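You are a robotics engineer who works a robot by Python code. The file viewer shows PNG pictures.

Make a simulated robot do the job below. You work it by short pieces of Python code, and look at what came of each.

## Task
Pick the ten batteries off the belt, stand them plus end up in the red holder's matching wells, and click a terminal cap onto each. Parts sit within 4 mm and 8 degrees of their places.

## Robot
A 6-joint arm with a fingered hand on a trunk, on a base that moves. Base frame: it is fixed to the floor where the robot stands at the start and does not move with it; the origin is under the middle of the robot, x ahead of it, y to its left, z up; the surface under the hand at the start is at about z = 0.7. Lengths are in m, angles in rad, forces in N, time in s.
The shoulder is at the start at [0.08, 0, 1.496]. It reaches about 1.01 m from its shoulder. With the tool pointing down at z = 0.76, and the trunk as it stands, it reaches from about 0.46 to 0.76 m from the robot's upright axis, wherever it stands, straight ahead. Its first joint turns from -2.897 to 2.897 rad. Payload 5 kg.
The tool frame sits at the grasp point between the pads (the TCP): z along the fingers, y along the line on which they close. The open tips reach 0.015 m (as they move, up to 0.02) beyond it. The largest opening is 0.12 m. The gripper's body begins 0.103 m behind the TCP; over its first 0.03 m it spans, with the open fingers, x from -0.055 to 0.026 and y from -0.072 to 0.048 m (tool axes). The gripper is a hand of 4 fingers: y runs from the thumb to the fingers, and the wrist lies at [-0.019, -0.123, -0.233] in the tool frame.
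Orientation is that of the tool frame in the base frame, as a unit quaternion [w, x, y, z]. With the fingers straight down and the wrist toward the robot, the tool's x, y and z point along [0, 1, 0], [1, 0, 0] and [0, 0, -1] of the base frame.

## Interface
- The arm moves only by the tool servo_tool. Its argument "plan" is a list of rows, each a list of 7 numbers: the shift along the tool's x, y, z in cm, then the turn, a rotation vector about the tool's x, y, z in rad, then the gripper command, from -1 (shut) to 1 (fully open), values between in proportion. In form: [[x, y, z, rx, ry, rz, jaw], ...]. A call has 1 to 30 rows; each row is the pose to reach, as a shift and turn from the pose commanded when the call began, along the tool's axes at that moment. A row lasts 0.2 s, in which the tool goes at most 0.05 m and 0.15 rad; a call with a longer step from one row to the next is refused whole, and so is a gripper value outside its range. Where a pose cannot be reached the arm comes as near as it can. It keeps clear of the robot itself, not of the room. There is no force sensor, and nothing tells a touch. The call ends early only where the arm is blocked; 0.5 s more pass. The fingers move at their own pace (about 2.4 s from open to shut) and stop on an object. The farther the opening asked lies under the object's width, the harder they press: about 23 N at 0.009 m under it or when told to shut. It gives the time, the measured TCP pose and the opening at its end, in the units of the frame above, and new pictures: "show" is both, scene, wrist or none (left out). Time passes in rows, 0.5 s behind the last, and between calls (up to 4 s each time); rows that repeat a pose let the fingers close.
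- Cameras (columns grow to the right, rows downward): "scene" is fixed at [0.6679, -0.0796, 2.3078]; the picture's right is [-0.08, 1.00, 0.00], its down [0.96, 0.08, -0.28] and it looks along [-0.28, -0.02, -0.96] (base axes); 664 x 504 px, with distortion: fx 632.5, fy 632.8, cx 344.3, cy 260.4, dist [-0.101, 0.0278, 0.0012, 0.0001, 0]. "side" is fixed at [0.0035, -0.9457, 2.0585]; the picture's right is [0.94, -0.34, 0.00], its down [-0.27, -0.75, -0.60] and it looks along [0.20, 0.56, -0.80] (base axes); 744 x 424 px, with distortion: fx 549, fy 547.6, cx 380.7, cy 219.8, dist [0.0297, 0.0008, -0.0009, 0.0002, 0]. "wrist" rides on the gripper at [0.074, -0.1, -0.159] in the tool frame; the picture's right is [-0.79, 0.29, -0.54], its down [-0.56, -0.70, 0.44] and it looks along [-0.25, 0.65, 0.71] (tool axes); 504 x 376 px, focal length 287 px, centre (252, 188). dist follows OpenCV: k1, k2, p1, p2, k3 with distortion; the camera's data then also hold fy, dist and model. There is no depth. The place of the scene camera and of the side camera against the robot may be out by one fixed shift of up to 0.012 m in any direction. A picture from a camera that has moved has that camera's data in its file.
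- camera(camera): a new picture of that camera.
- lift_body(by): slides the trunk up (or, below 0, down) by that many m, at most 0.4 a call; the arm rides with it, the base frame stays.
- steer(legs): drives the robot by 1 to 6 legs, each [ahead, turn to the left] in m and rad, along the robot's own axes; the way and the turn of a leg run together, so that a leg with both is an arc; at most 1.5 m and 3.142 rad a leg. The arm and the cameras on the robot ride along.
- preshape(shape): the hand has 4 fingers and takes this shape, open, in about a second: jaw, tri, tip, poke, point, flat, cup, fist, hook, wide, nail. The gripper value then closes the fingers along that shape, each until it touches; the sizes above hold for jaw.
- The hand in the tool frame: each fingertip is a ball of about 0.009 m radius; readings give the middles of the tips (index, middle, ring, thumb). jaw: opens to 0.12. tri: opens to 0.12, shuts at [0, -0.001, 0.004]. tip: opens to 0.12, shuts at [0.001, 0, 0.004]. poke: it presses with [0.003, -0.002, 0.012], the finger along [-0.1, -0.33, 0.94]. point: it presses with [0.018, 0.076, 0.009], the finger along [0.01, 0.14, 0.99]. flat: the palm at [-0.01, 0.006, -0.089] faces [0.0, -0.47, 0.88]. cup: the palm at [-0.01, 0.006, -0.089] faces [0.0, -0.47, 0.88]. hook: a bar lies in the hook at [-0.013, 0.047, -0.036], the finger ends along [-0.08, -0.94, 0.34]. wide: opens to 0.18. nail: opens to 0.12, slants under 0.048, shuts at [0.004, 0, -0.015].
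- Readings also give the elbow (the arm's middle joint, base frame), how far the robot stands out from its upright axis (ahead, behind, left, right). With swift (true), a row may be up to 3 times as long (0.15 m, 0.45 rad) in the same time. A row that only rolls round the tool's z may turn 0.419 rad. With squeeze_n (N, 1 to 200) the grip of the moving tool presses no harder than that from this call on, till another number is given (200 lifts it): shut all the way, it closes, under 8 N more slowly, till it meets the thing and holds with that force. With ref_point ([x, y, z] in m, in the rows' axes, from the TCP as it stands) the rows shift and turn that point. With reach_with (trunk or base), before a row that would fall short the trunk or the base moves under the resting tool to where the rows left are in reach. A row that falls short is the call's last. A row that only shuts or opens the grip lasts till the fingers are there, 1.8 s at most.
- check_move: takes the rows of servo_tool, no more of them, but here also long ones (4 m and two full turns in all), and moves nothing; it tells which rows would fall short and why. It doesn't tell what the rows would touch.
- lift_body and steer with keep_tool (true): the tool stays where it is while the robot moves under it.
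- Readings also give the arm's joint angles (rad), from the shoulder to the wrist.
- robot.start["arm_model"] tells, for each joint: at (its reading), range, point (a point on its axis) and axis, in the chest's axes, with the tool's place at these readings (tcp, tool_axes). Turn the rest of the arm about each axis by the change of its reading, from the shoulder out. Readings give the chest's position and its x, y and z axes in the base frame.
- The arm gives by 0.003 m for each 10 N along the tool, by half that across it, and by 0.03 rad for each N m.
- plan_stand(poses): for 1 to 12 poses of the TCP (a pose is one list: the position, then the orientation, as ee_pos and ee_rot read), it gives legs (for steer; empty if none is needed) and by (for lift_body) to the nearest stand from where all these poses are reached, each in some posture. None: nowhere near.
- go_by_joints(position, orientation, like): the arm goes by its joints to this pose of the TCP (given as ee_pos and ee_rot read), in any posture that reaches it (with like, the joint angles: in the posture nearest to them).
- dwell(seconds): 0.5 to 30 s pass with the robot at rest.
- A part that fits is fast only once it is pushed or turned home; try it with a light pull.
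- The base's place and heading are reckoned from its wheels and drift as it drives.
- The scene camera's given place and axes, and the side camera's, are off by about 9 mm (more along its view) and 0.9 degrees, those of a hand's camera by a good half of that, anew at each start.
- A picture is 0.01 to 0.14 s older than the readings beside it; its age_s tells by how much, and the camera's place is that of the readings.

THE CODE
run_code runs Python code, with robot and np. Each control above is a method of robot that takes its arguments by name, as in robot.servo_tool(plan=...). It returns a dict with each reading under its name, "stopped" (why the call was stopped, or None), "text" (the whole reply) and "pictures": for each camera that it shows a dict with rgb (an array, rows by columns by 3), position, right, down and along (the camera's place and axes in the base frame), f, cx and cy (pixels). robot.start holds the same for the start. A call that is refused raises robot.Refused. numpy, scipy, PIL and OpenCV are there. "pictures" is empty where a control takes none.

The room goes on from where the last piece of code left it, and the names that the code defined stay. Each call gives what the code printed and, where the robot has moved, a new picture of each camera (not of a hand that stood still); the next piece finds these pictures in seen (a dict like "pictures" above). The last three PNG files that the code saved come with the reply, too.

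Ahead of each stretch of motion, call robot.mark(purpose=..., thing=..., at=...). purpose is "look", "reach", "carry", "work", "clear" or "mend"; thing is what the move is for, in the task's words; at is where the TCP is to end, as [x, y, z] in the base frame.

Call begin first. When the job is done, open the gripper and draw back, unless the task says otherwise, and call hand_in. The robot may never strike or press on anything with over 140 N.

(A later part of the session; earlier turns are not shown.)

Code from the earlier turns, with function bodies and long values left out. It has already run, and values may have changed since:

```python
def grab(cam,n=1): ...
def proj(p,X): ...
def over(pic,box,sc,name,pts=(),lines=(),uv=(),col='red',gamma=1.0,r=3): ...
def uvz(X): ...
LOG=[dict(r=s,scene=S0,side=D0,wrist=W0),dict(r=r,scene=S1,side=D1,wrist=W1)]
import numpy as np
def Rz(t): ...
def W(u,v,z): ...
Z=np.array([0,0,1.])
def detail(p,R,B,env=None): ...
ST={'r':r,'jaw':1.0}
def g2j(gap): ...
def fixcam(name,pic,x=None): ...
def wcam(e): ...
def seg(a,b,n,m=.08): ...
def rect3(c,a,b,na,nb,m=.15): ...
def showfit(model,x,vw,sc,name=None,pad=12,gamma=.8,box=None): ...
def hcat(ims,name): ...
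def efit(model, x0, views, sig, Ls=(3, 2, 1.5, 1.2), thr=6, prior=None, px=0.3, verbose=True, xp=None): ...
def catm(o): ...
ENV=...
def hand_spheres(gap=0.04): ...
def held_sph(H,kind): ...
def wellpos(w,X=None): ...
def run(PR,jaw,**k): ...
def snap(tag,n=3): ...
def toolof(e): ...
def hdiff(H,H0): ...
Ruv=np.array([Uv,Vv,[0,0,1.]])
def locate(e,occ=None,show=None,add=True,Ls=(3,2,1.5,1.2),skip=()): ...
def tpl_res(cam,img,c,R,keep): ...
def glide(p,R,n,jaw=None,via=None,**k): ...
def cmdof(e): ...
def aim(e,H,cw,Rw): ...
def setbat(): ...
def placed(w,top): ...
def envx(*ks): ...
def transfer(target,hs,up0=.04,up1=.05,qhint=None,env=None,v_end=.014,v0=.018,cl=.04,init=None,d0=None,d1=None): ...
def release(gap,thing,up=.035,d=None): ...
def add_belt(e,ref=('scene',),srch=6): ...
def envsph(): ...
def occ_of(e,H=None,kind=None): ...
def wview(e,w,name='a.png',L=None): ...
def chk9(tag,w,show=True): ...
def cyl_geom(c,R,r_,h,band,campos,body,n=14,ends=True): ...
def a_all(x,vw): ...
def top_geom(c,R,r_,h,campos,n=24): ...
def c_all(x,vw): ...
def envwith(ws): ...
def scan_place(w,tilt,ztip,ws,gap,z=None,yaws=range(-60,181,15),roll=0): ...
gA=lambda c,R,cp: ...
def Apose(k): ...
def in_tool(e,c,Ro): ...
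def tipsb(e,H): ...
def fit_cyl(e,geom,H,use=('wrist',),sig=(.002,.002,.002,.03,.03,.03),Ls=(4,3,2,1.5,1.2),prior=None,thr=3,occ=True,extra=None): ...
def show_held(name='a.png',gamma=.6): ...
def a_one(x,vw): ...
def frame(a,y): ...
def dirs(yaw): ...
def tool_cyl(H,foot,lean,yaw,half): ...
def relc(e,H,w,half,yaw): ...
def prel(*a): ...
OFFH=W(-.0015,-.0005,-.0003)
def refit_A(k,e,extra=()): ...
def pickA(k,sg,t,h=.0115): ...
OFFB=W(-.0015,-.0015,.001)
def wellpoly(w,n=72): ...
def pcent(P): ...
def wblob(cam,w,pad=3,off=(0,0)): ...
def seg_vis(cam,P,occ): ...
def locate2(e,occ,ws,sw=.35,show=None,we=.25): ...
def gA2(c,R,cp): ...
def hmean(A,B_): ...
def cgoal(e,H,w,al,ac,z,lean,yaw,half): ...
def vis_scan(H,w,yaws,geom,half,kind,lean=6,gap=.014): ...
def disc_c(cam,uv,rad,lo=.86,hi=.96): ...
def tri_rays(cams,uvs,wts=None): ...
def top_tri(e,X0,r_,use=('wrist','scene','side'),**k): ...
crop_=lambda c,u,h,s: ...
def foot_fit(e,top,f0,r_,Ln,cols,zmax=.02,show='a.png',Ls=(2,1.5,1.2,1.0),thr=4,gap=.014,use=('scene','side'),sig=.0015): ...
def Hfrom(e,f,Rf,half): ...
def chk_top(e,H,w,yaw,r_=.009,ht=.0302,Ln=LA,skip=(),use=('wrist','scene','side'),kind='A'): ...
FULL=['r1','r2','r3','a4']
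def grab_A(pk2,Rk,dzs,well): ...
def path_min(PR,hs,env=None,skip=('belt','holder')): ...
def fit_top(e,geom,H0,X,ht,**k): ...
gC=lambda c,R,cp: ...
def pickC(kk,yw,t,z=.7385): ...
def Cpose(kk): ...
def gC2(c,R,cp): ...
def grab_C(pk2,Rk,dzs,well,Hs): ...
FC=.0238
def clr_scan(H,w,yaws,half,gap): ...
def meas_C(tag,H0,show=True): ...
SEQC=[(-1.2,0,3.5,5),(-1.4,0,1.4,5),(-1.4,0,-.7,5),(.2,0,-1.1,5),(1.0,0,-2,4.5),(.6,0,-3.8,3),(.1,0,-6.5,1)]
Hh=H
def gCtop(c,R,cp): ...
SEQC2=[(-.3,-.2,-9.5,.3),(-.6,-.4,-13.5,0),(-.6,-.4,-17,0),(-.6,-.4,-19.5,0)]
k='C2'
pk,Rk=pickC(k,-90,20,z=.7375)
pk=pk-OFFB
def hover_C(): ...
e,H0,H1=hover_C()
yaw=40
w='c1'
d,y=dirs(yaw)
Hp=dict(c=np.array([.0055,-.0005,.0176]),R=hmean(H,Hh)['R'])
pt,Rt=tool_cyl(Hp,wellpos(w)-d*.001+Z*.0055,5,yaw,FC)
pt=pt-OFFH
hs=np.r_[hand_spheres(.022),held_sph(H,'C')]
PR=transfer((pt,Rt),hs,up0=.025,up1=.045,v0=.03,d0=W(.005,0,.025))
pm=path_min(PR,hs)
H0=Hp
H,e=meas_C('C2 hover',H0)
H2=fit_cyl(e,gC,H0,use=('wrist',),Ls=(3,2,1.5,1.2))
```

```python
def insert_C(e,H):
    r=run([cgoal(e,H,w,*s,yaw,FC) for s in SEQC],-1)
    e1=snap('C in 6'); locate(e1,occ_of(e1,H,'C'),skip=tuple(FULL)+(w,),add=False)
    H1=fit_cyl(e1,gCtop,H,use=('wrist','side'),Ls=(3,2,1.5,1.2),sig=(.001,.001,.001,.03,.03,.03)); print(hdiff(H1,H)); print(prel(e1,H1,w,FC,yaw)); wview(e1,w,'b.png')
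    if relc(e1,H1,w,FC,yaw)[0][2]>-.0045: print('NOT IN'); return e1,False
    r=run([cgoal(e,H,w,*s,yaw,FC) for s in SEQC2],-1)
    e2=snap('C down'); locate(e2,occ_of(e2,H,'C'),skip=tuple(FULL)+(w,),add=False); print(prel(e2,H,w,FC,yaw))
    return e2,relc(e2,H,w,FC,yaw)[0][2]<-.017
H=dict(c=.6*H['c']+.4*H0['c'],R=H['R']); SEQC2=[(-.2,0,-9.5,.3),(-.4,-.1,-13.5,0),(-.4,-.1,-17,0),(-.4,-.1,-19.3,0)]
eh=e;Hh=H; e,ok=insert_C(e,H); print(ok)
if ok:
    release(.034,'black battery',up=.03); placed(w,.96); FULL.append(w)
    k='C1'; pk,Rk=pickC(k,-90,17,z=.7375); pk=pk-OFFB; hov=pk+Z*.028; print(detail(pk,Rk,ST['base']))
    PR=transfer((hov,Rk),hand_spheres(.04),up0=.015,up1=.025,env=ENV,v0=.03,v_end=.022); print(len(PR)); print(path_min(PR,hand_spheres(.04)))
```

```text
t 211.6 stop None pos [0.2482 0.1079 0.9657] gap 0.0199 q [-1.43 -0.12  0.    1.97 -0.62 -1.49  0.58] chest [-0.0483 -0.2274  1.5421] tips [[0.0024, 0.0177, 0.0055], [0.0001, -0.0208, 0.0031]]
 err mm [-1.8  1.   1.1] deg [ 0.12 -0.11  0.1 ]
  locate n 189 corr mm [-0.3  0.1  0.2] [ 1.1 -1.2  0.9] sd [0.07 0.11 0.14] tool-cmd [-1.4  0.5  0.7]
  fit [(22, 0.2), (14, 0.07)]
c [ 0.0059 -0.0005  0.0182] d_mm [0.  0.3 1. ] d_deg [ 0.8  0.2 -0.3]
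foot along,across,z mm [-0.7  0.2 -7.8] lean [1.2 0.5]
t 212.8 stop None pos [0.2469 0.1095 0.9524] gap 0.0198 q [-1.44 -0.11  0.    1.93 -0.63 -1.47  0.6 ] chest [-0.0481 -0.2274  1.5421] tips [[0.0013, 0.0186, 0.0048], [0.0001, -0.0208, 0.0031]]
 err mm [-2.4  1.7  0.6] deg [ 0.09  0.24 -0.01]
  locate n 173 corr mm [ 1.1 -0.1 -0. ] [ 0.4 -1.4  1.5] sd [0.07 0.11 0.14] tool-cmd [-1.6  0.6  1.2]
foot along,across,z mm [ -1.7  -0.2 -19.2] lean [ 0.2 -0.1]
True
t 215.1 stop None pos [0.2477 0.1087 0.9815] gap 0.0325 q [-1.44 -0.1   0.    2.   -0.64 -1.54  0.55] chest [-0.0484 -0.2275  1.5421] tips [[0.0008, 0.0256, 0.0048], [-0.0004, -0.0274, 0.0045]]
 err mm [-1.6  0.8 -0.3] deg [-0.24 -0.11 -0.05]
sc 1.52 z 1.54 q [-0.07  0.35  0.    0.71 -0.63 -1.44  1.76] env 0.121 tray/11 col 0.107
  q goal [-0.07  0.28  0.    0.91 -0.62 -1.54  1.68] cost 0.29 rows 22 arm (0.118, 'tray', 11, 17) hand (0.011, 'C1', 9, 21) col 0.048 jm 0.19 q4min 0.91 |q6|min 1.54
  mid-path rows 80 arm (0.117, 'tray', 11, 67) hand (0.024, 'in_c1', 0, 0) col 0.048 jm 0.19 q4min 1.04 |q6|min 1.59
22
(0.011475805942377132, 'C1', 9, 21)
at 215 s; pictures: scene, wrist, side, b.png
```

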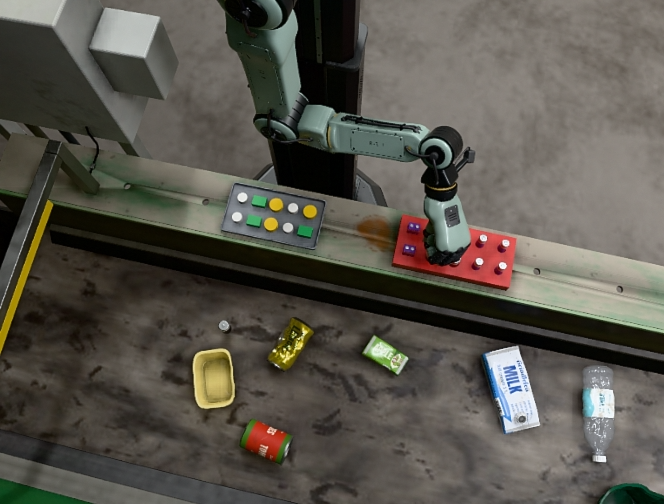

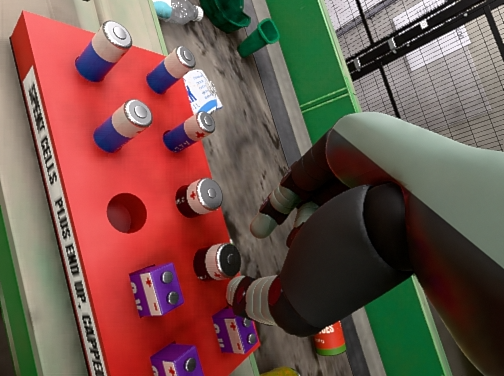

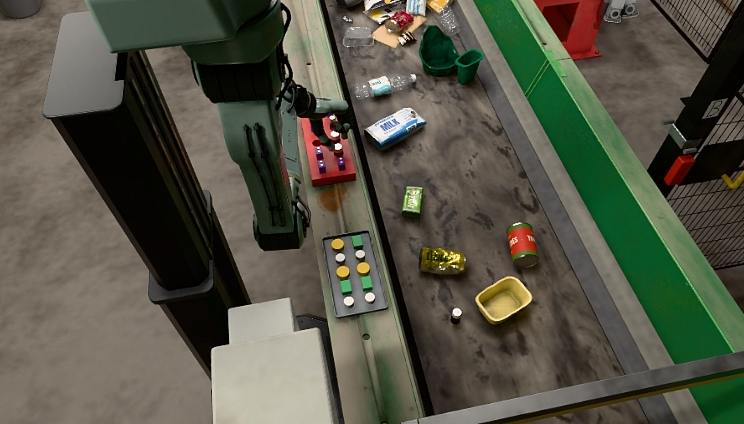

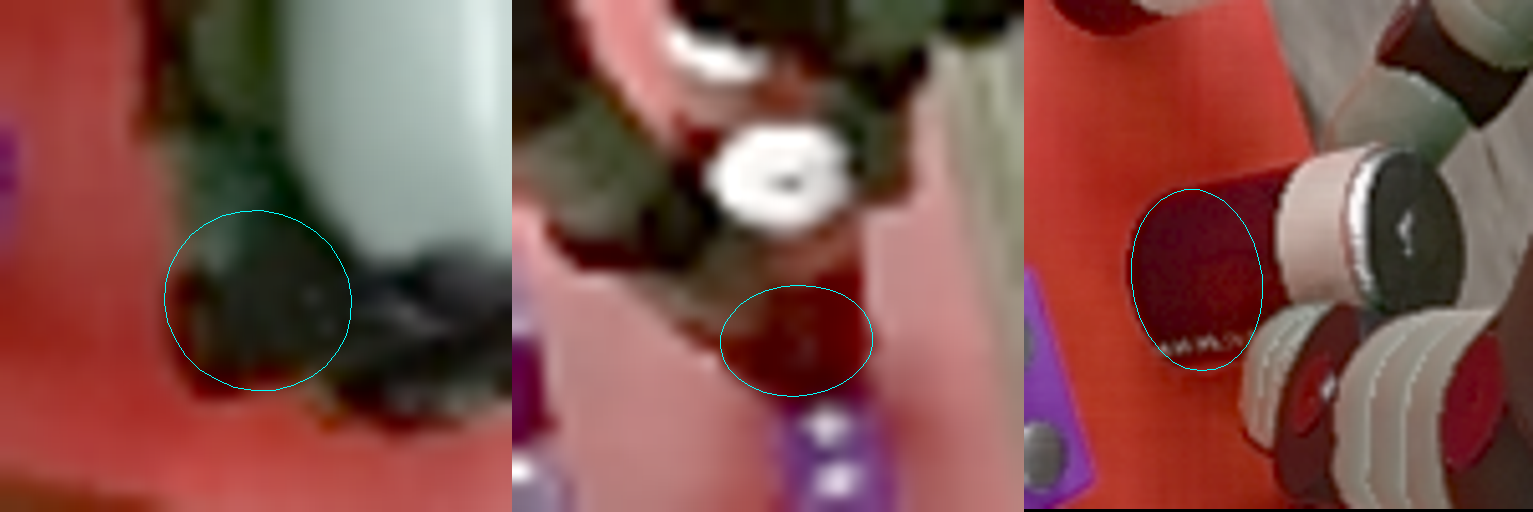

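```python
eC1=snap('c1 placed')
robot.mark(purpose='reach',thing='black battery',at=list(map(float,pk)))
r=run(PR,g2j(.039))
e,H0,H1=hover_C()
```

```text
t 220.0 stop None pos [ 0.4163 -0.3776  0.7699] gap 0.0359 q [-0.07  0.28  0.    0.9  -0.62 -1.54  1.68] chest [-0.0486 -0.2277  1.5421] tips [[0.0001, 0.0282, 0.0054], [0.0002, -0.0305, 0.004]]
 err mm [-2.  -0.9  1.4] deg [-0.04  0.06  0.14]
  fit [(52, 0.4), (0, 0), (21, 0.23)]
c [ 0.0132 -0.0007  0.0446] d_mm [ 1.  -0.4  1. ] d_deg [-0.6 -0.1  0.2]
tips rel centre uvz [[ -1.  -28.9  41.4]
 [ -0.6  29.8  42.6]]
tool-cmd [-0.9623 -0.7694  0.6   ] fit corr [-0.6684 -0.3866  1.2367]
at 220 s; pictures: scene, wrist, side, a.png
```

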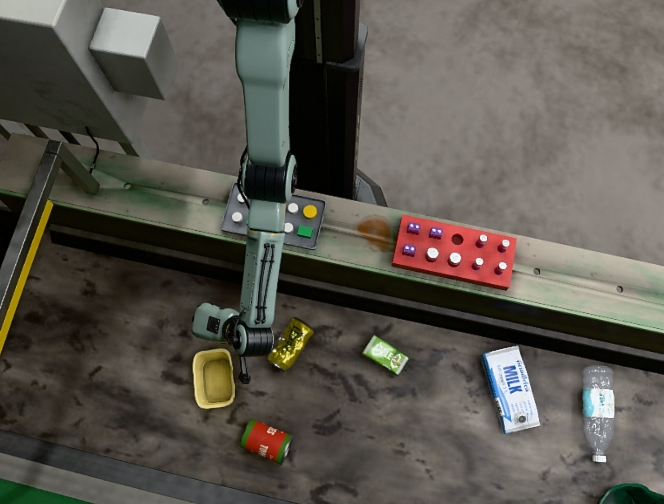

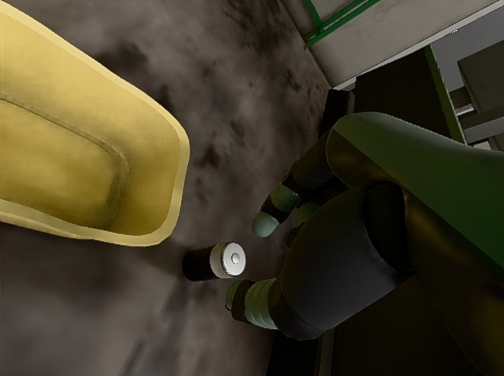

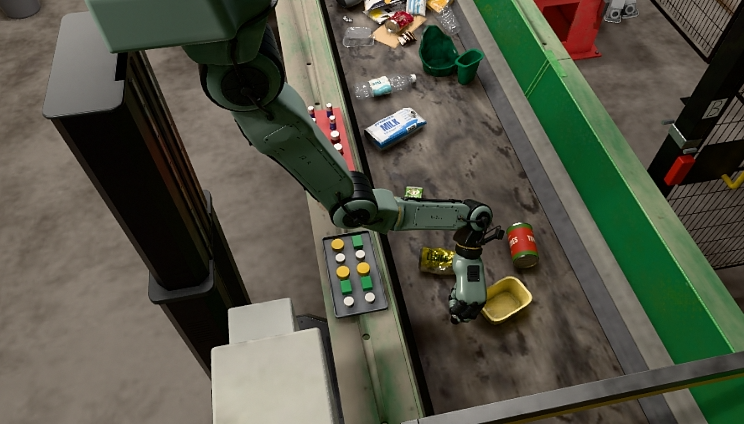

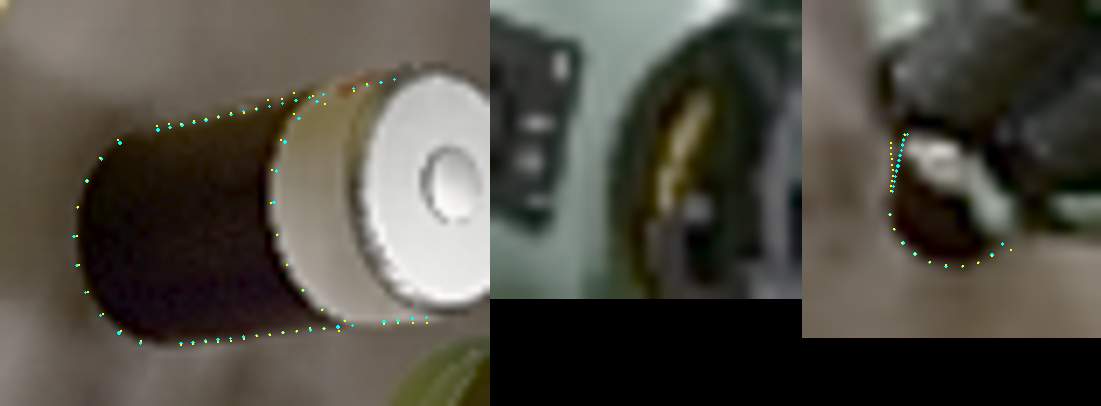

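```python
H,e=grab_C(pk+W(.0006,0,.0005),Rk,(.022,.012,.005,.001,0),'c2',H1['c']-H0['c'])
ENV.pop('C1',None); HELD=H
clr_scan(H,'c2',range(25,56,5),FC,.022)
```

```text
t 222.2 stop None pos [ 0.4165 -0.3776  0.7438] gap 0.0198 q [-0.07  0.35  0.    0.71 -0.63 -1.44  1.76] chest [-0.0482 -0.2276  1.5421] tips [[0.0029, 0.0167, 0.0047], [0.0, -0.0221, 0.0032]]
 err mm [-2.4 -0.9  2.8] deg [-0.04  0.06  0.14]
  fit [(41, 0.36), (0, 0), (1, 0.15)]
c [ 0.0059 -0.0025  0.0177] d_mm [-0.5 -1.4 -1.8] d_deg [-0.9 -1.7  0.3]
[[ 0.0006 -0.0193  0.013 ]
 [-0.0019  0.0194  0.0158]]
t 223.4 stop None pos [ 0.4163 -0.3781  0.7666] gap 0.0189 q [-0.07  0.29  0.    0.88 -0.62 -1.53  1.69] chest [-0.0485 -0.2276  1.5421] tips [[0.0014, 0.017, 0.0045], [0.0, -0.0221, 0.0032]]
 err mm [-2.6 -1.4  1.6] deg [-0.16 -0.05  0.15]
  fit [(40, 0.24), (0, 0), (1, 0.34)]
c [ 0.006  -0.0027  0.0166] d_mm [ 0.1 -0.3 -1.1] d_deg [ 0.2 -0.6 -0.1]
[[-0.0013 -0.0199  0.0126]
 [-0.0024  0.0192  0.0146]]
25 ['10.4 in_c3/10', '3.2 in_c3/12', '0.6 in_c3/12']
30 ['11.1 in_c3/10', '5.9 in_c3/12', '4.1 in_c3/12']
35 ['11.8 in_c3/9', '7.3 in_a2/15', '5.3 in_a2/15']
40 ['12.7 in_c3/9', '9.1 in_a2/15', '7.2 in_a2/15']
45 ['13.7 in_c3/9', '8.0 in_a1/13', '9.3 in_a1/13']
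50 ['14.1 in_a1/12', '4.5 in_a1/13', '5.5 in_a1/13']
55 ['11.2 in_a1/12', '0.9 in_a1/13', '1.7 in_a1/13']
at 223 s; pictures: scene, wrist, side, a.png
```

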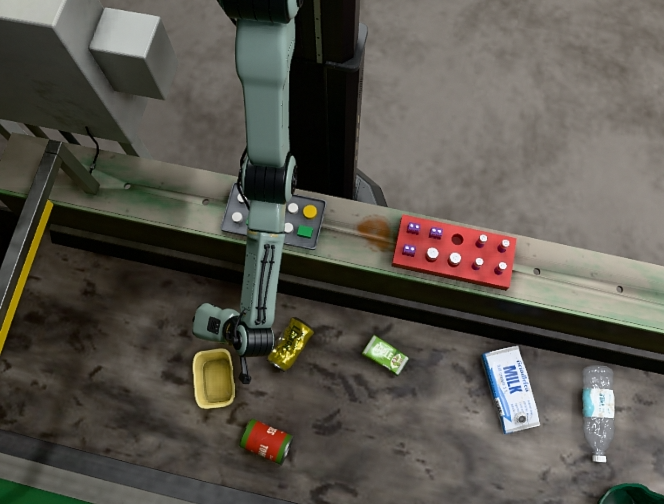

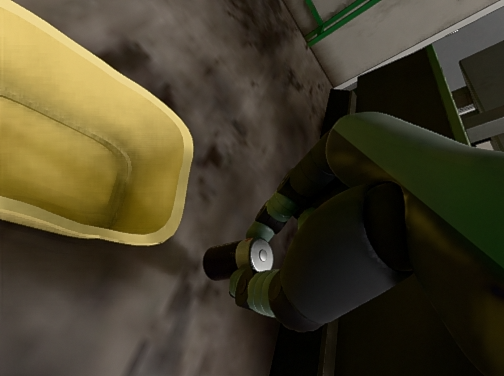

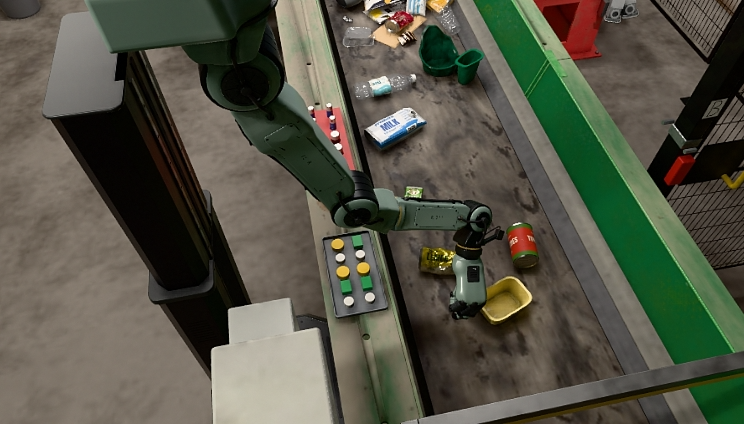

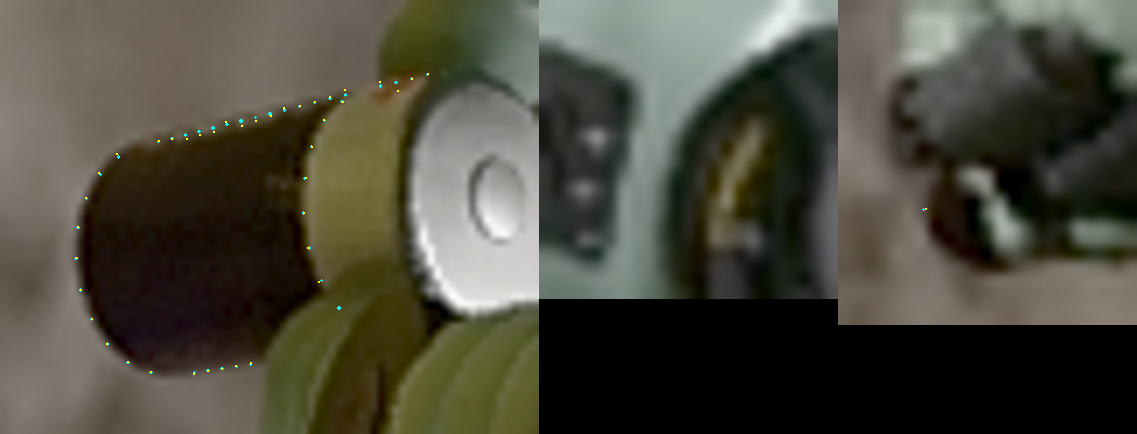

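```python
yaw=42; w='c2'; d,y=dirs(yaw)
rayd=np.array([-.33,.47,.82])
Hp=dict(c=H['c']+rayd*.0015,R=H['R'])
pt,Rt=tool_cyl(Hp,wellpos(w)-d*.001+Z*.005,5,yaw,FC); pt=pt-OFFH
hs=np.r_[hand_spheres(.022),held_sph(H,'C')]
PR=transfer((pt,Rt),hs,up0=.025,up1=.05,v0=.03); pm=path_min(PR,hs); print(len(PR),pm); assert pm[0]>.008
r=run(PR,-1)
H0=Hp; H,e=meas_C('C1 hover',H0)
print(prel(e,H0,w,FC,yaw))
```

```text
q goal [-1.52 -0.04  0.    1.95 -0.54 -1.54  0.64] cost 0.37 rows 25 arm (0.118, 'tray', 11, 3) hand (0.003, 'holder', 54, 24) col 0.049 jm 0.15 q4min 0.92 |q6|min 1.54
  mid-path rows 80 arm (0.117, 'tray', 11, 9) hand (0.034, 'in_a1', 54, 79) col 0.050 jm 0.15 q4min 1.02 |q6|min 1.61
25 (0.015824491078558087, 'in_c3', 9, 24)
t 228.8 stop None pos [0.2064 0.1678 0.9783] gap 0.0188 q [-1.52 -0.03  0.    1.95 -0.55 -1.54  0.65] chest [-0.0483 -0.2272  1.5421] tips [[0.0014, 0.017, 0.0045], [0.0008, -0.0211, 0.0037]]
 err mm [-0.3  2.9  0.7] deg [-0.07  0.02 -0.32]
  locate n 144 corr mm [-1.   0.   0.9] [ 0.1 -0.2  1.2] sd [0.23 0.28 0.4 ] tool-cmd [-1.5  0.8  1.3]
  fit [(39, 0.44), (0, 0), (27, 0.29)]
c [ 0.0051 -0.0019  0.0189] d_mm [-0.4  0.1  1.1] d_deg [-0.6  0.1  0.2]
foot along,across,z mm [-1.4  1.3  5.6] lean [ 5.1 -0.7]
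foot along,across,z mm [-1.9  0.9  6.6] lean [ 5. -0.]
at 229 s; pictures: scene, wrist, side, c.png, a.png, b.png
```

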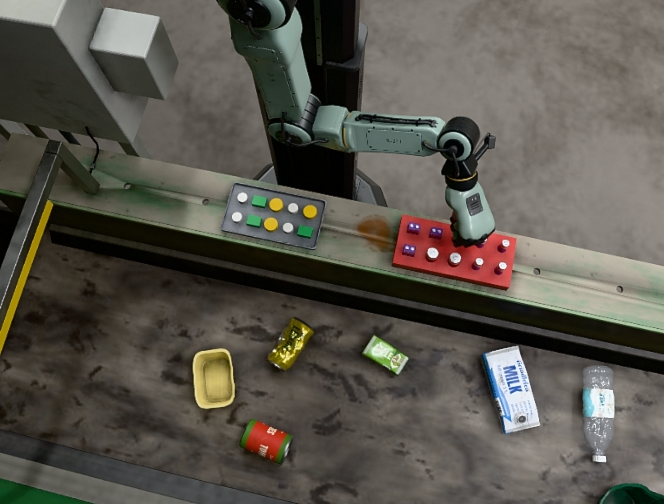

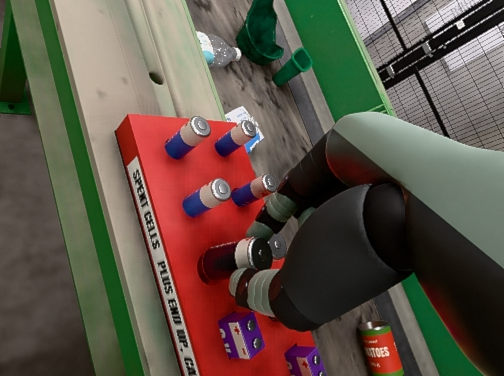

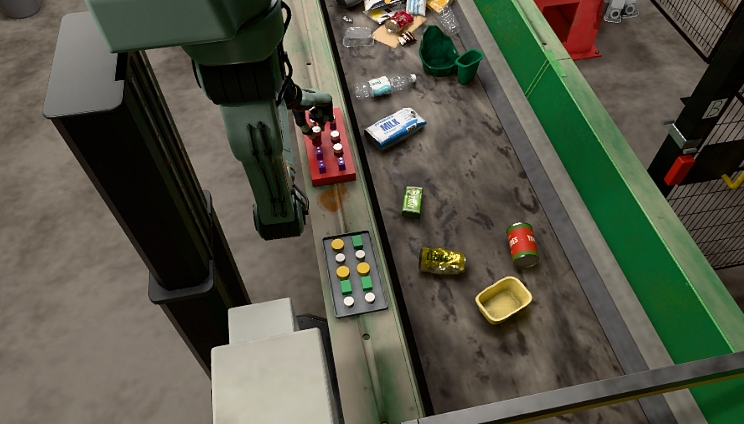

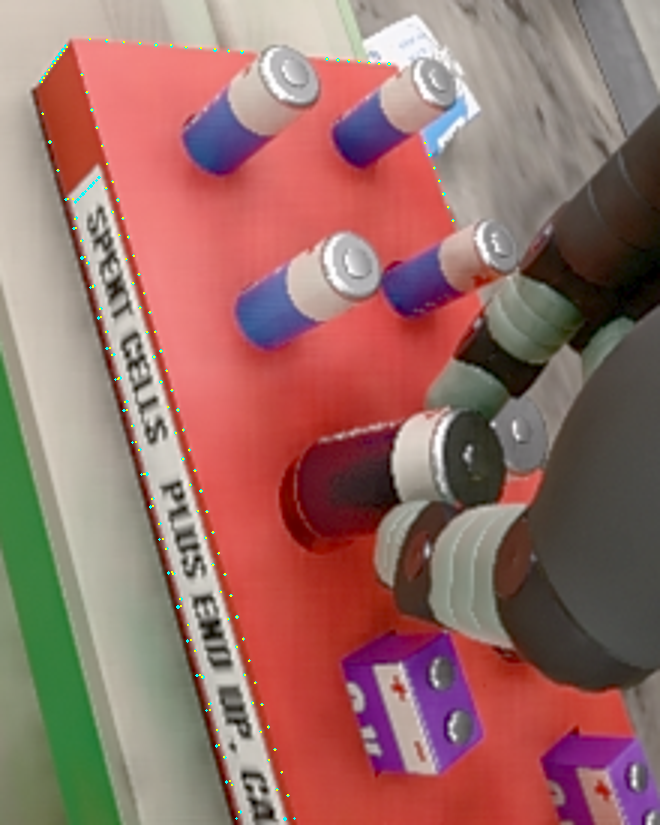

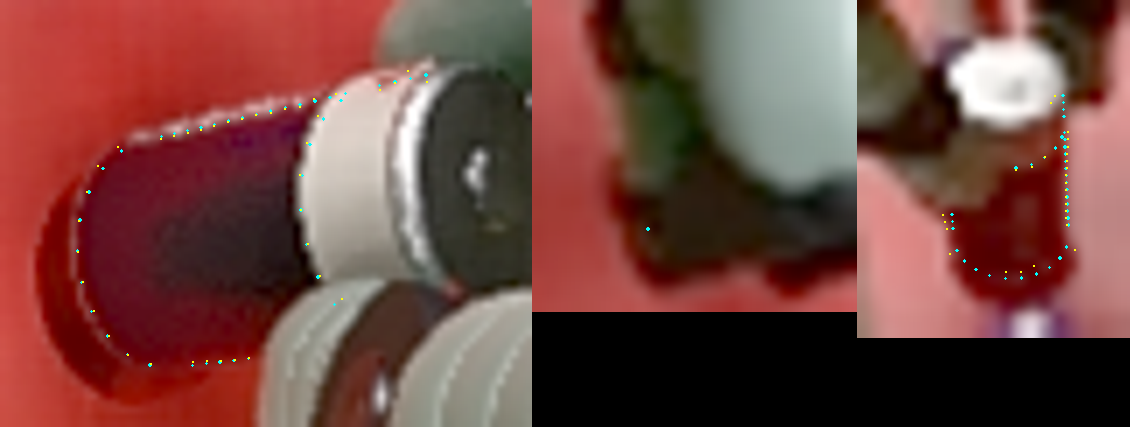

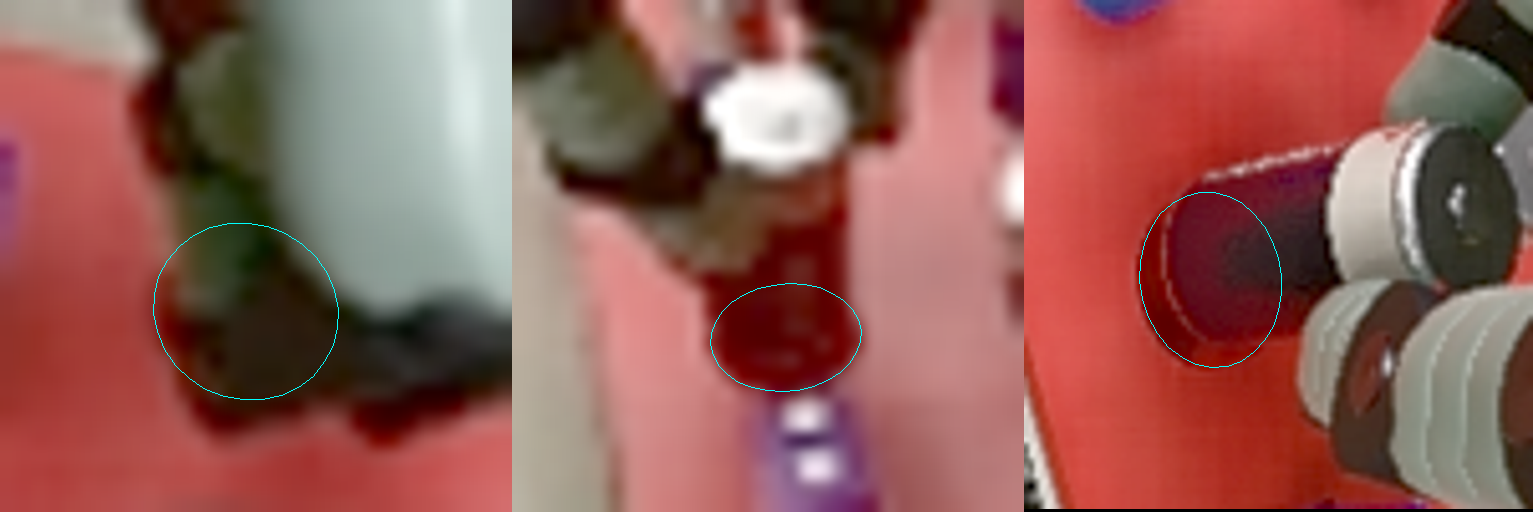

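```python
H=dict(c=.5*H['c']+.5*H0['c']+[.0001,.0003,0],R=H['R'])
eh=e;Hh=H; e,ok=insert_C(e,H); print(ok)
if ok:
    release(.034,'black battery',up=.035); placed(w,.96); FULL.append(w); eC2=snap('c2 placed')
```

```text
t 230.7 stop None pos [0.2032 0.1654 0.9665] gap 0.0189 q [-1.55 -0.01  0.    1.88 -0.59 -1.56  0.64] chest [-0.0483 -0.2274  1.5421] tips [[0.003, 0.017, 0.0044], [0.0006, -0.0207, 0.0025]]
 err mm [-2.   0.2  1.3] deg [-0.14 -0.   -0.17]
  locate n 144 corr mm [0.6 0.3 0.3] [0.1 0.2 0.4] sd [0.25 0.26 0.37] tool-cmd [-1.7 -0.   1.9]
  fit [(20, 0.28), (16, 0.16)]
c [ 0.0047 -0.0021  0.0194] d_mm [-0.6 -0.4  1. ] d_deg [ 0.9 -1.1 -0.2]
foot along,across,z mm [ 2.  -1.5 -6.8] lean [-0.2  0.9]
t 231.7 stop None pos [0.2034 0.1669 0.9528] gap 0.0189 q [-1.56 -0.    0.    1.83 -0.61 -1.54  0.67] chest [-0.0483 -0.2273  1.5421] tips [[0.0023, 0.0167, 0.0048], [0.0003, -0.0229, 0.0033]]
 err mm [-1.   0.7  0.4] deg [-0.06 -0.11 -0.25]
  locate n 140 corr mm [-0.3  0.6  0.7] [-0.6 -1.1  1.6] sd [0.25 0.24 0.34] tool-cmd [-1.1  0.8  0.8]
foot along,across,z mm [ -0.    0.2 -19.8] lean [-0.1 -0.1]
True
t 233.7 stop None pos [0.2027 0.1668 0.9867] gap 0.0365 q [-1.56  0.01  0.    1.92 -0.61 -1.62  0.61] chest [-0.0483 -0.2274  1.5421] tips [[0.0006, 0.026, 0.0055], [-0.0004, -0.0285, 0.0034]]
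 err mm [-1.7  0.6 -0.7] deg [ 0.1  -0.06 -0.25]
at 234 s; pictures: scene, wrist, side, b.png
```

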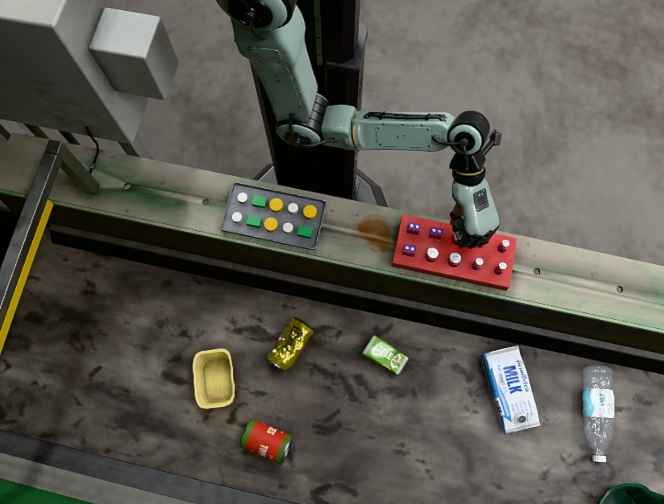

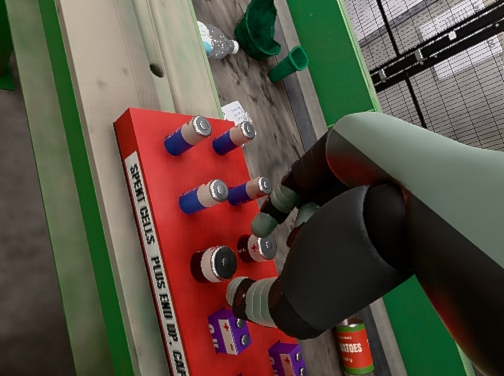

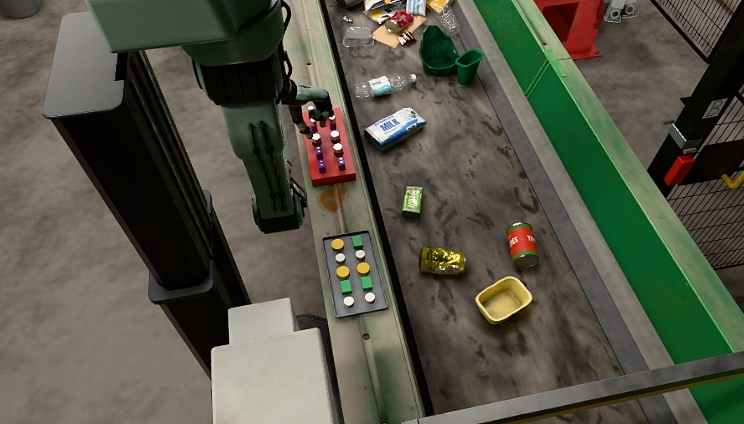

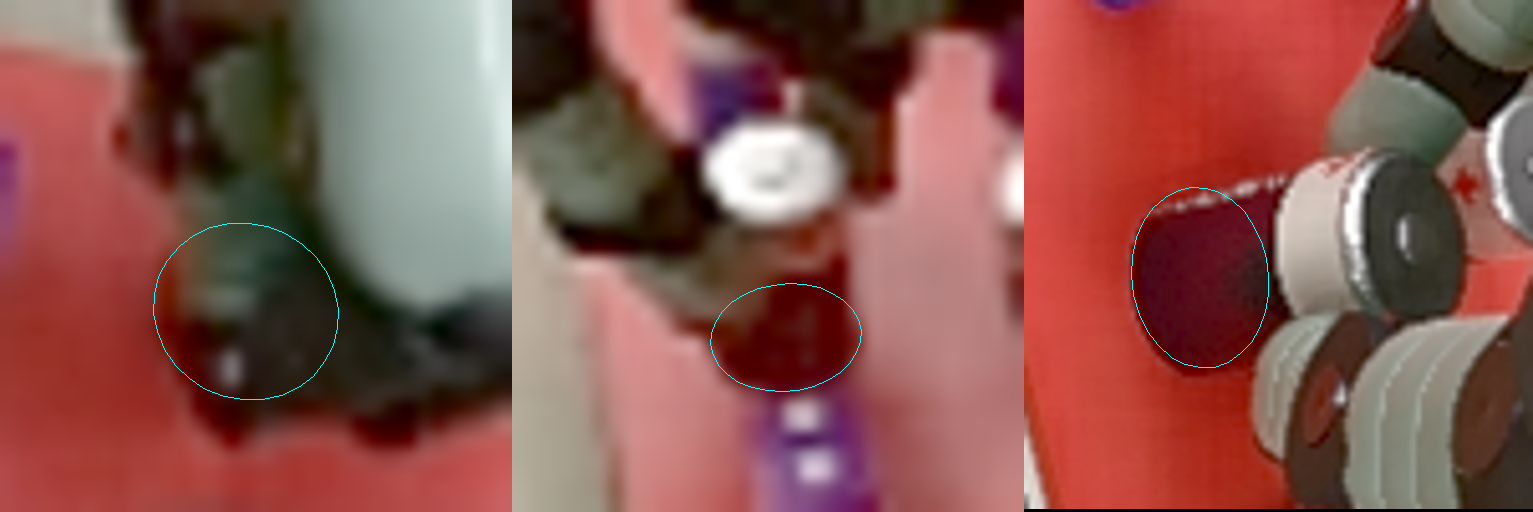

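```python
S_=fixcam('scene',grab('scene',12)[0]); D_=fixcam('side',grab('side',12)[0])
a=over(S_,(215,176,332,256),12,'a.png',gamma=.8); b=over(D_,(315,225,395,325),12,'b.png',gamma=.8)
# wrist pictures that saw the tray
for i,l in enumerate(LOG):
    try:
        c=wcam(l); X=W(.207,-.243,.91); dep=(X-c['position'])@c['along']; u=proj(c,X)[0]
        if dep>0 and 0<u[0]<504 and 0<u[1]<376: print(i,l.get('tag'),np.round(u),round(dep,2),np.round(uvz(c['position']),2))
    except Exception as ex: pass
print(ENV['tray'])
```

```text
70 C3 hover [489. 209.] 0.29 [ 0.49 -0.    0.9 ]
72 lifted [497. 208.] 0.28 [ 0.49 -0.    0.89]
(array([ 0.2065, -0.242 ,  0.9035]), array([0.0605, 0.114 , 0.0135]), 0)
at 234 s; pictures: a.png, b.png
```

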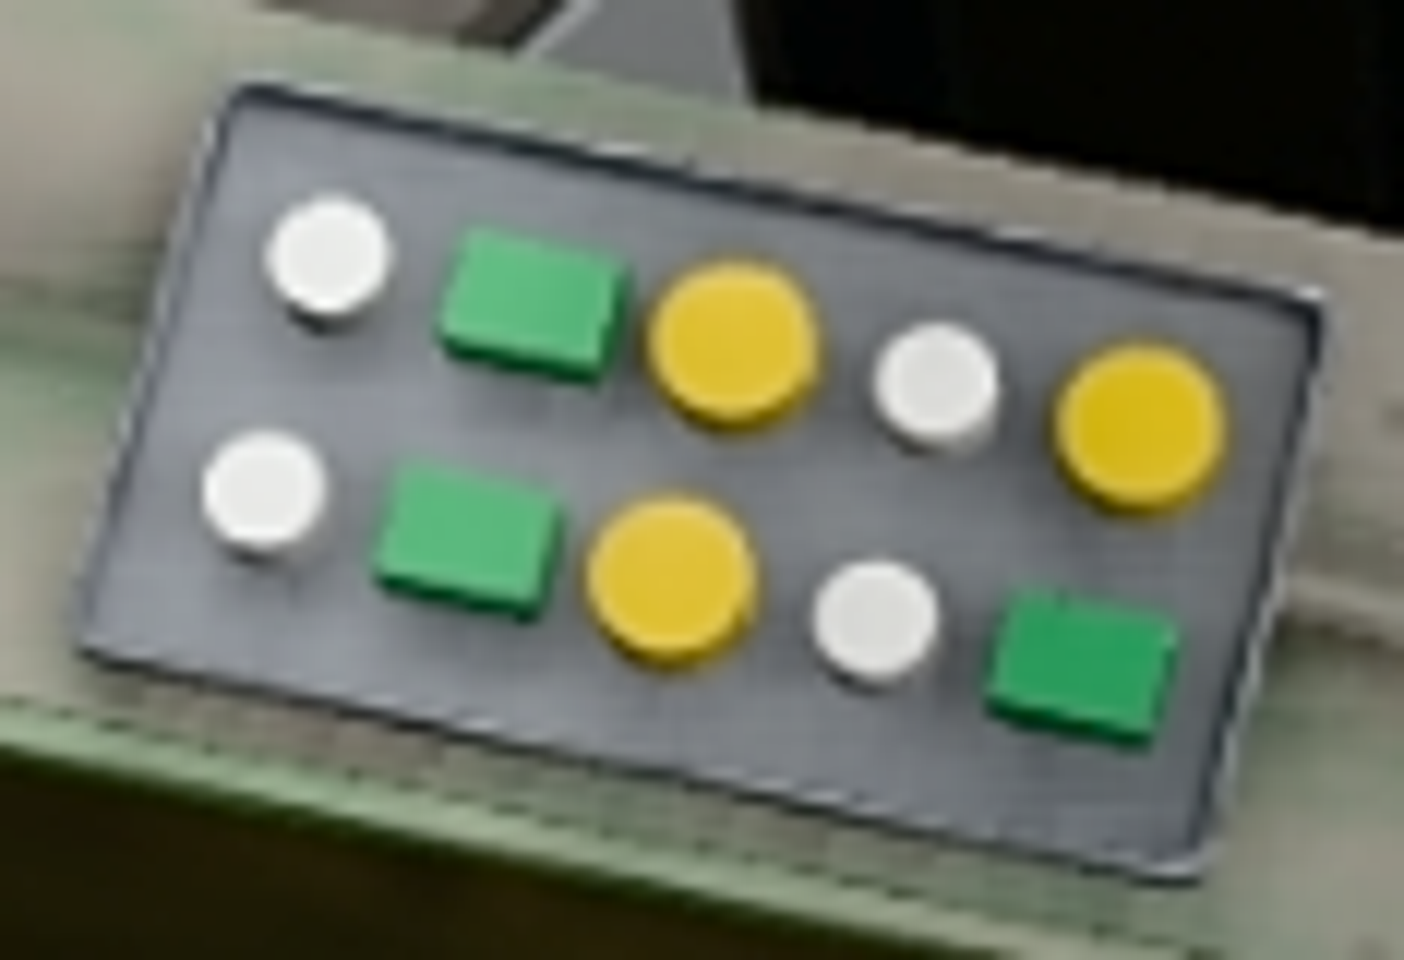

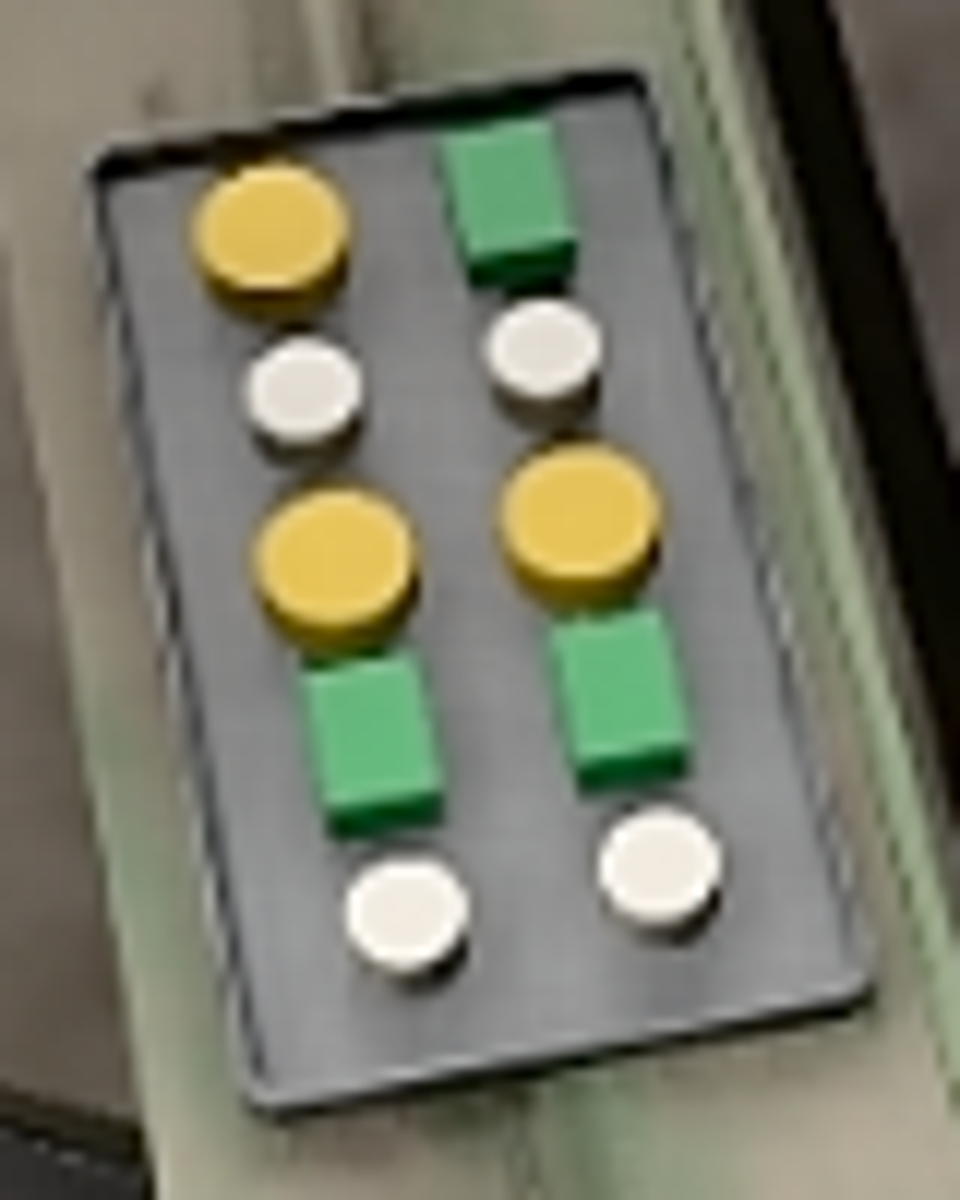

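```python
CAPS={'w0':(0,0,'w'),'g0':(0,1,'g'),'y0':(0,2,'y'),'w1':(0,3,'w'),'y1':(0,4,'y'),'w2':(1,0,'w'),'g1':(1,1,'g'),'y2':(1,2,'y'),'w3':(1,3,'w'),'g2':(1,4,'g')}
nrm=lambda v:np.array(v,float)/np.linalg.norm(v)
COLT={'w':nrm([1,1,1]),'y':nrm([.6,.45,-.65]),'g':nrm([-.6,.75,-.1])}   # cap minus grey tray
def cap_geom(kind,c,R,dm,cp,n=28,colbg=None,colside=None):
    # c: centre of the top face; R z up; dm=(a,b,h) half sizes (a=b=r for round) and full height
    a,b,h=dm; cl=R.T@(cp-c); L=[]; cb=COLT[kind] if colbg is None else np.array(colbg); cs=nrm([1,1,1]) if colside is None else np.array(colside)
    if kind!='g':
        t=(np.arange(n)+.5)*2*np.pi/n; o=np.c_[np.cos(t),np.sin(t),0*t]; Pp=o*a; T=np.c_[-np.sin(t),np.cos(t),0*t]
    else:
        Pp,T=rect3([0,0,0],a,b,6,8,.15); o=np.cross(T,Z); o*=np.sign((o*Pp).sum(1))[:,None]
    dirc=cl[None]-Pp; dirc/=np.linalg.norm(dirc,axis=1,keepdims=True); face=(o*dirc).sum(1)
    L.append((Pp,T,(face<0.02)|(face>.2),o,np.where((face>.02)[:,None],cs,cb)))
    L.append((Pp-Z*h,T,face>.2,o-Z,np.tile(-nrm([1,1,1]) if kind!='y' else nrm([0,-.3,-1]),(len(Pp),1))))
    if kind!='g':
        a0=np.arctan2(cl[1],cl[0]); da=np.arccos(min(.999,a/max(np.hypot(cl[0],cl[1]),1e-6)))
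        for s_ in (-1,1):
            oo=np.array([np.cos(a0+s_*da),np.sin(a0+s_*da),0]); P2,T2=seg(oo*a,oo*a-Z*h,4,.2); L.append((P2,T2,np.full(4,np.hypot(cl[0],cl[1])>.35*abs(cl[2])),np.tile(oo,(4,1)),np.tile(cb,(4,1))))
    Pp,T,V,O,C=catm(L); return Pp@R.T+c,T@R.T,V,O@R.T,C
def capdims(x): return {'w':(x[6],x[6],x[10]),'y':(x[7],x[7],x[10]),'g':(x[8],x[9],x[10])}
def cappose(k,x):
    i,j,kd=CAPS[k]; R=Ruv.T@Rz(x[4]); return W(x[0],x[1],x[5])+R@[(i-.5)*x[2],(j-2)*x[3],0],R
def tray_model(x,vw):
    L=[]
    for k in vw.get('keys',CAPS):
        o=list(cap_geom(CAPS[k][2],*cappose(k,x),capdims(x)[CAPS[k][2]],vw['cam']['position'])); L.append(tuple(o))
    return catm(L)
vs=[dict(cam=S_),dict(cam=D_)]
XT=efit(tray_model,[.207,-.243,.05,.041,0,.916,.012,.016,.0115,.0155,.012],vs,[.003,.003,.002,.002,.02,.004,.002,.002,.002,.002,.004],Ls=(2,1.5,1.2,1.0),thr=5)
print(XT,efit.sd*1000)
hcat([showfit(tray_model,XT,vs[0],9,pad=5),showfit(tray_model,XT,vs[1],9,pad=5)],'a.png')
```

```text
fit [(352, 0.1), (368, 0.13)]
[ 0.2062 -0.2433  0.0499  0.0409 -0.0011  0.9177  0.0114  0.0154  0.0114  0.016   0.0155] [0.045  0.0512 0.0813 0.0326 0.653  0.1116 0.0483 0.0537 0.0811 0.1098 0.2389]
at 234 s; pictures: a.png
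```

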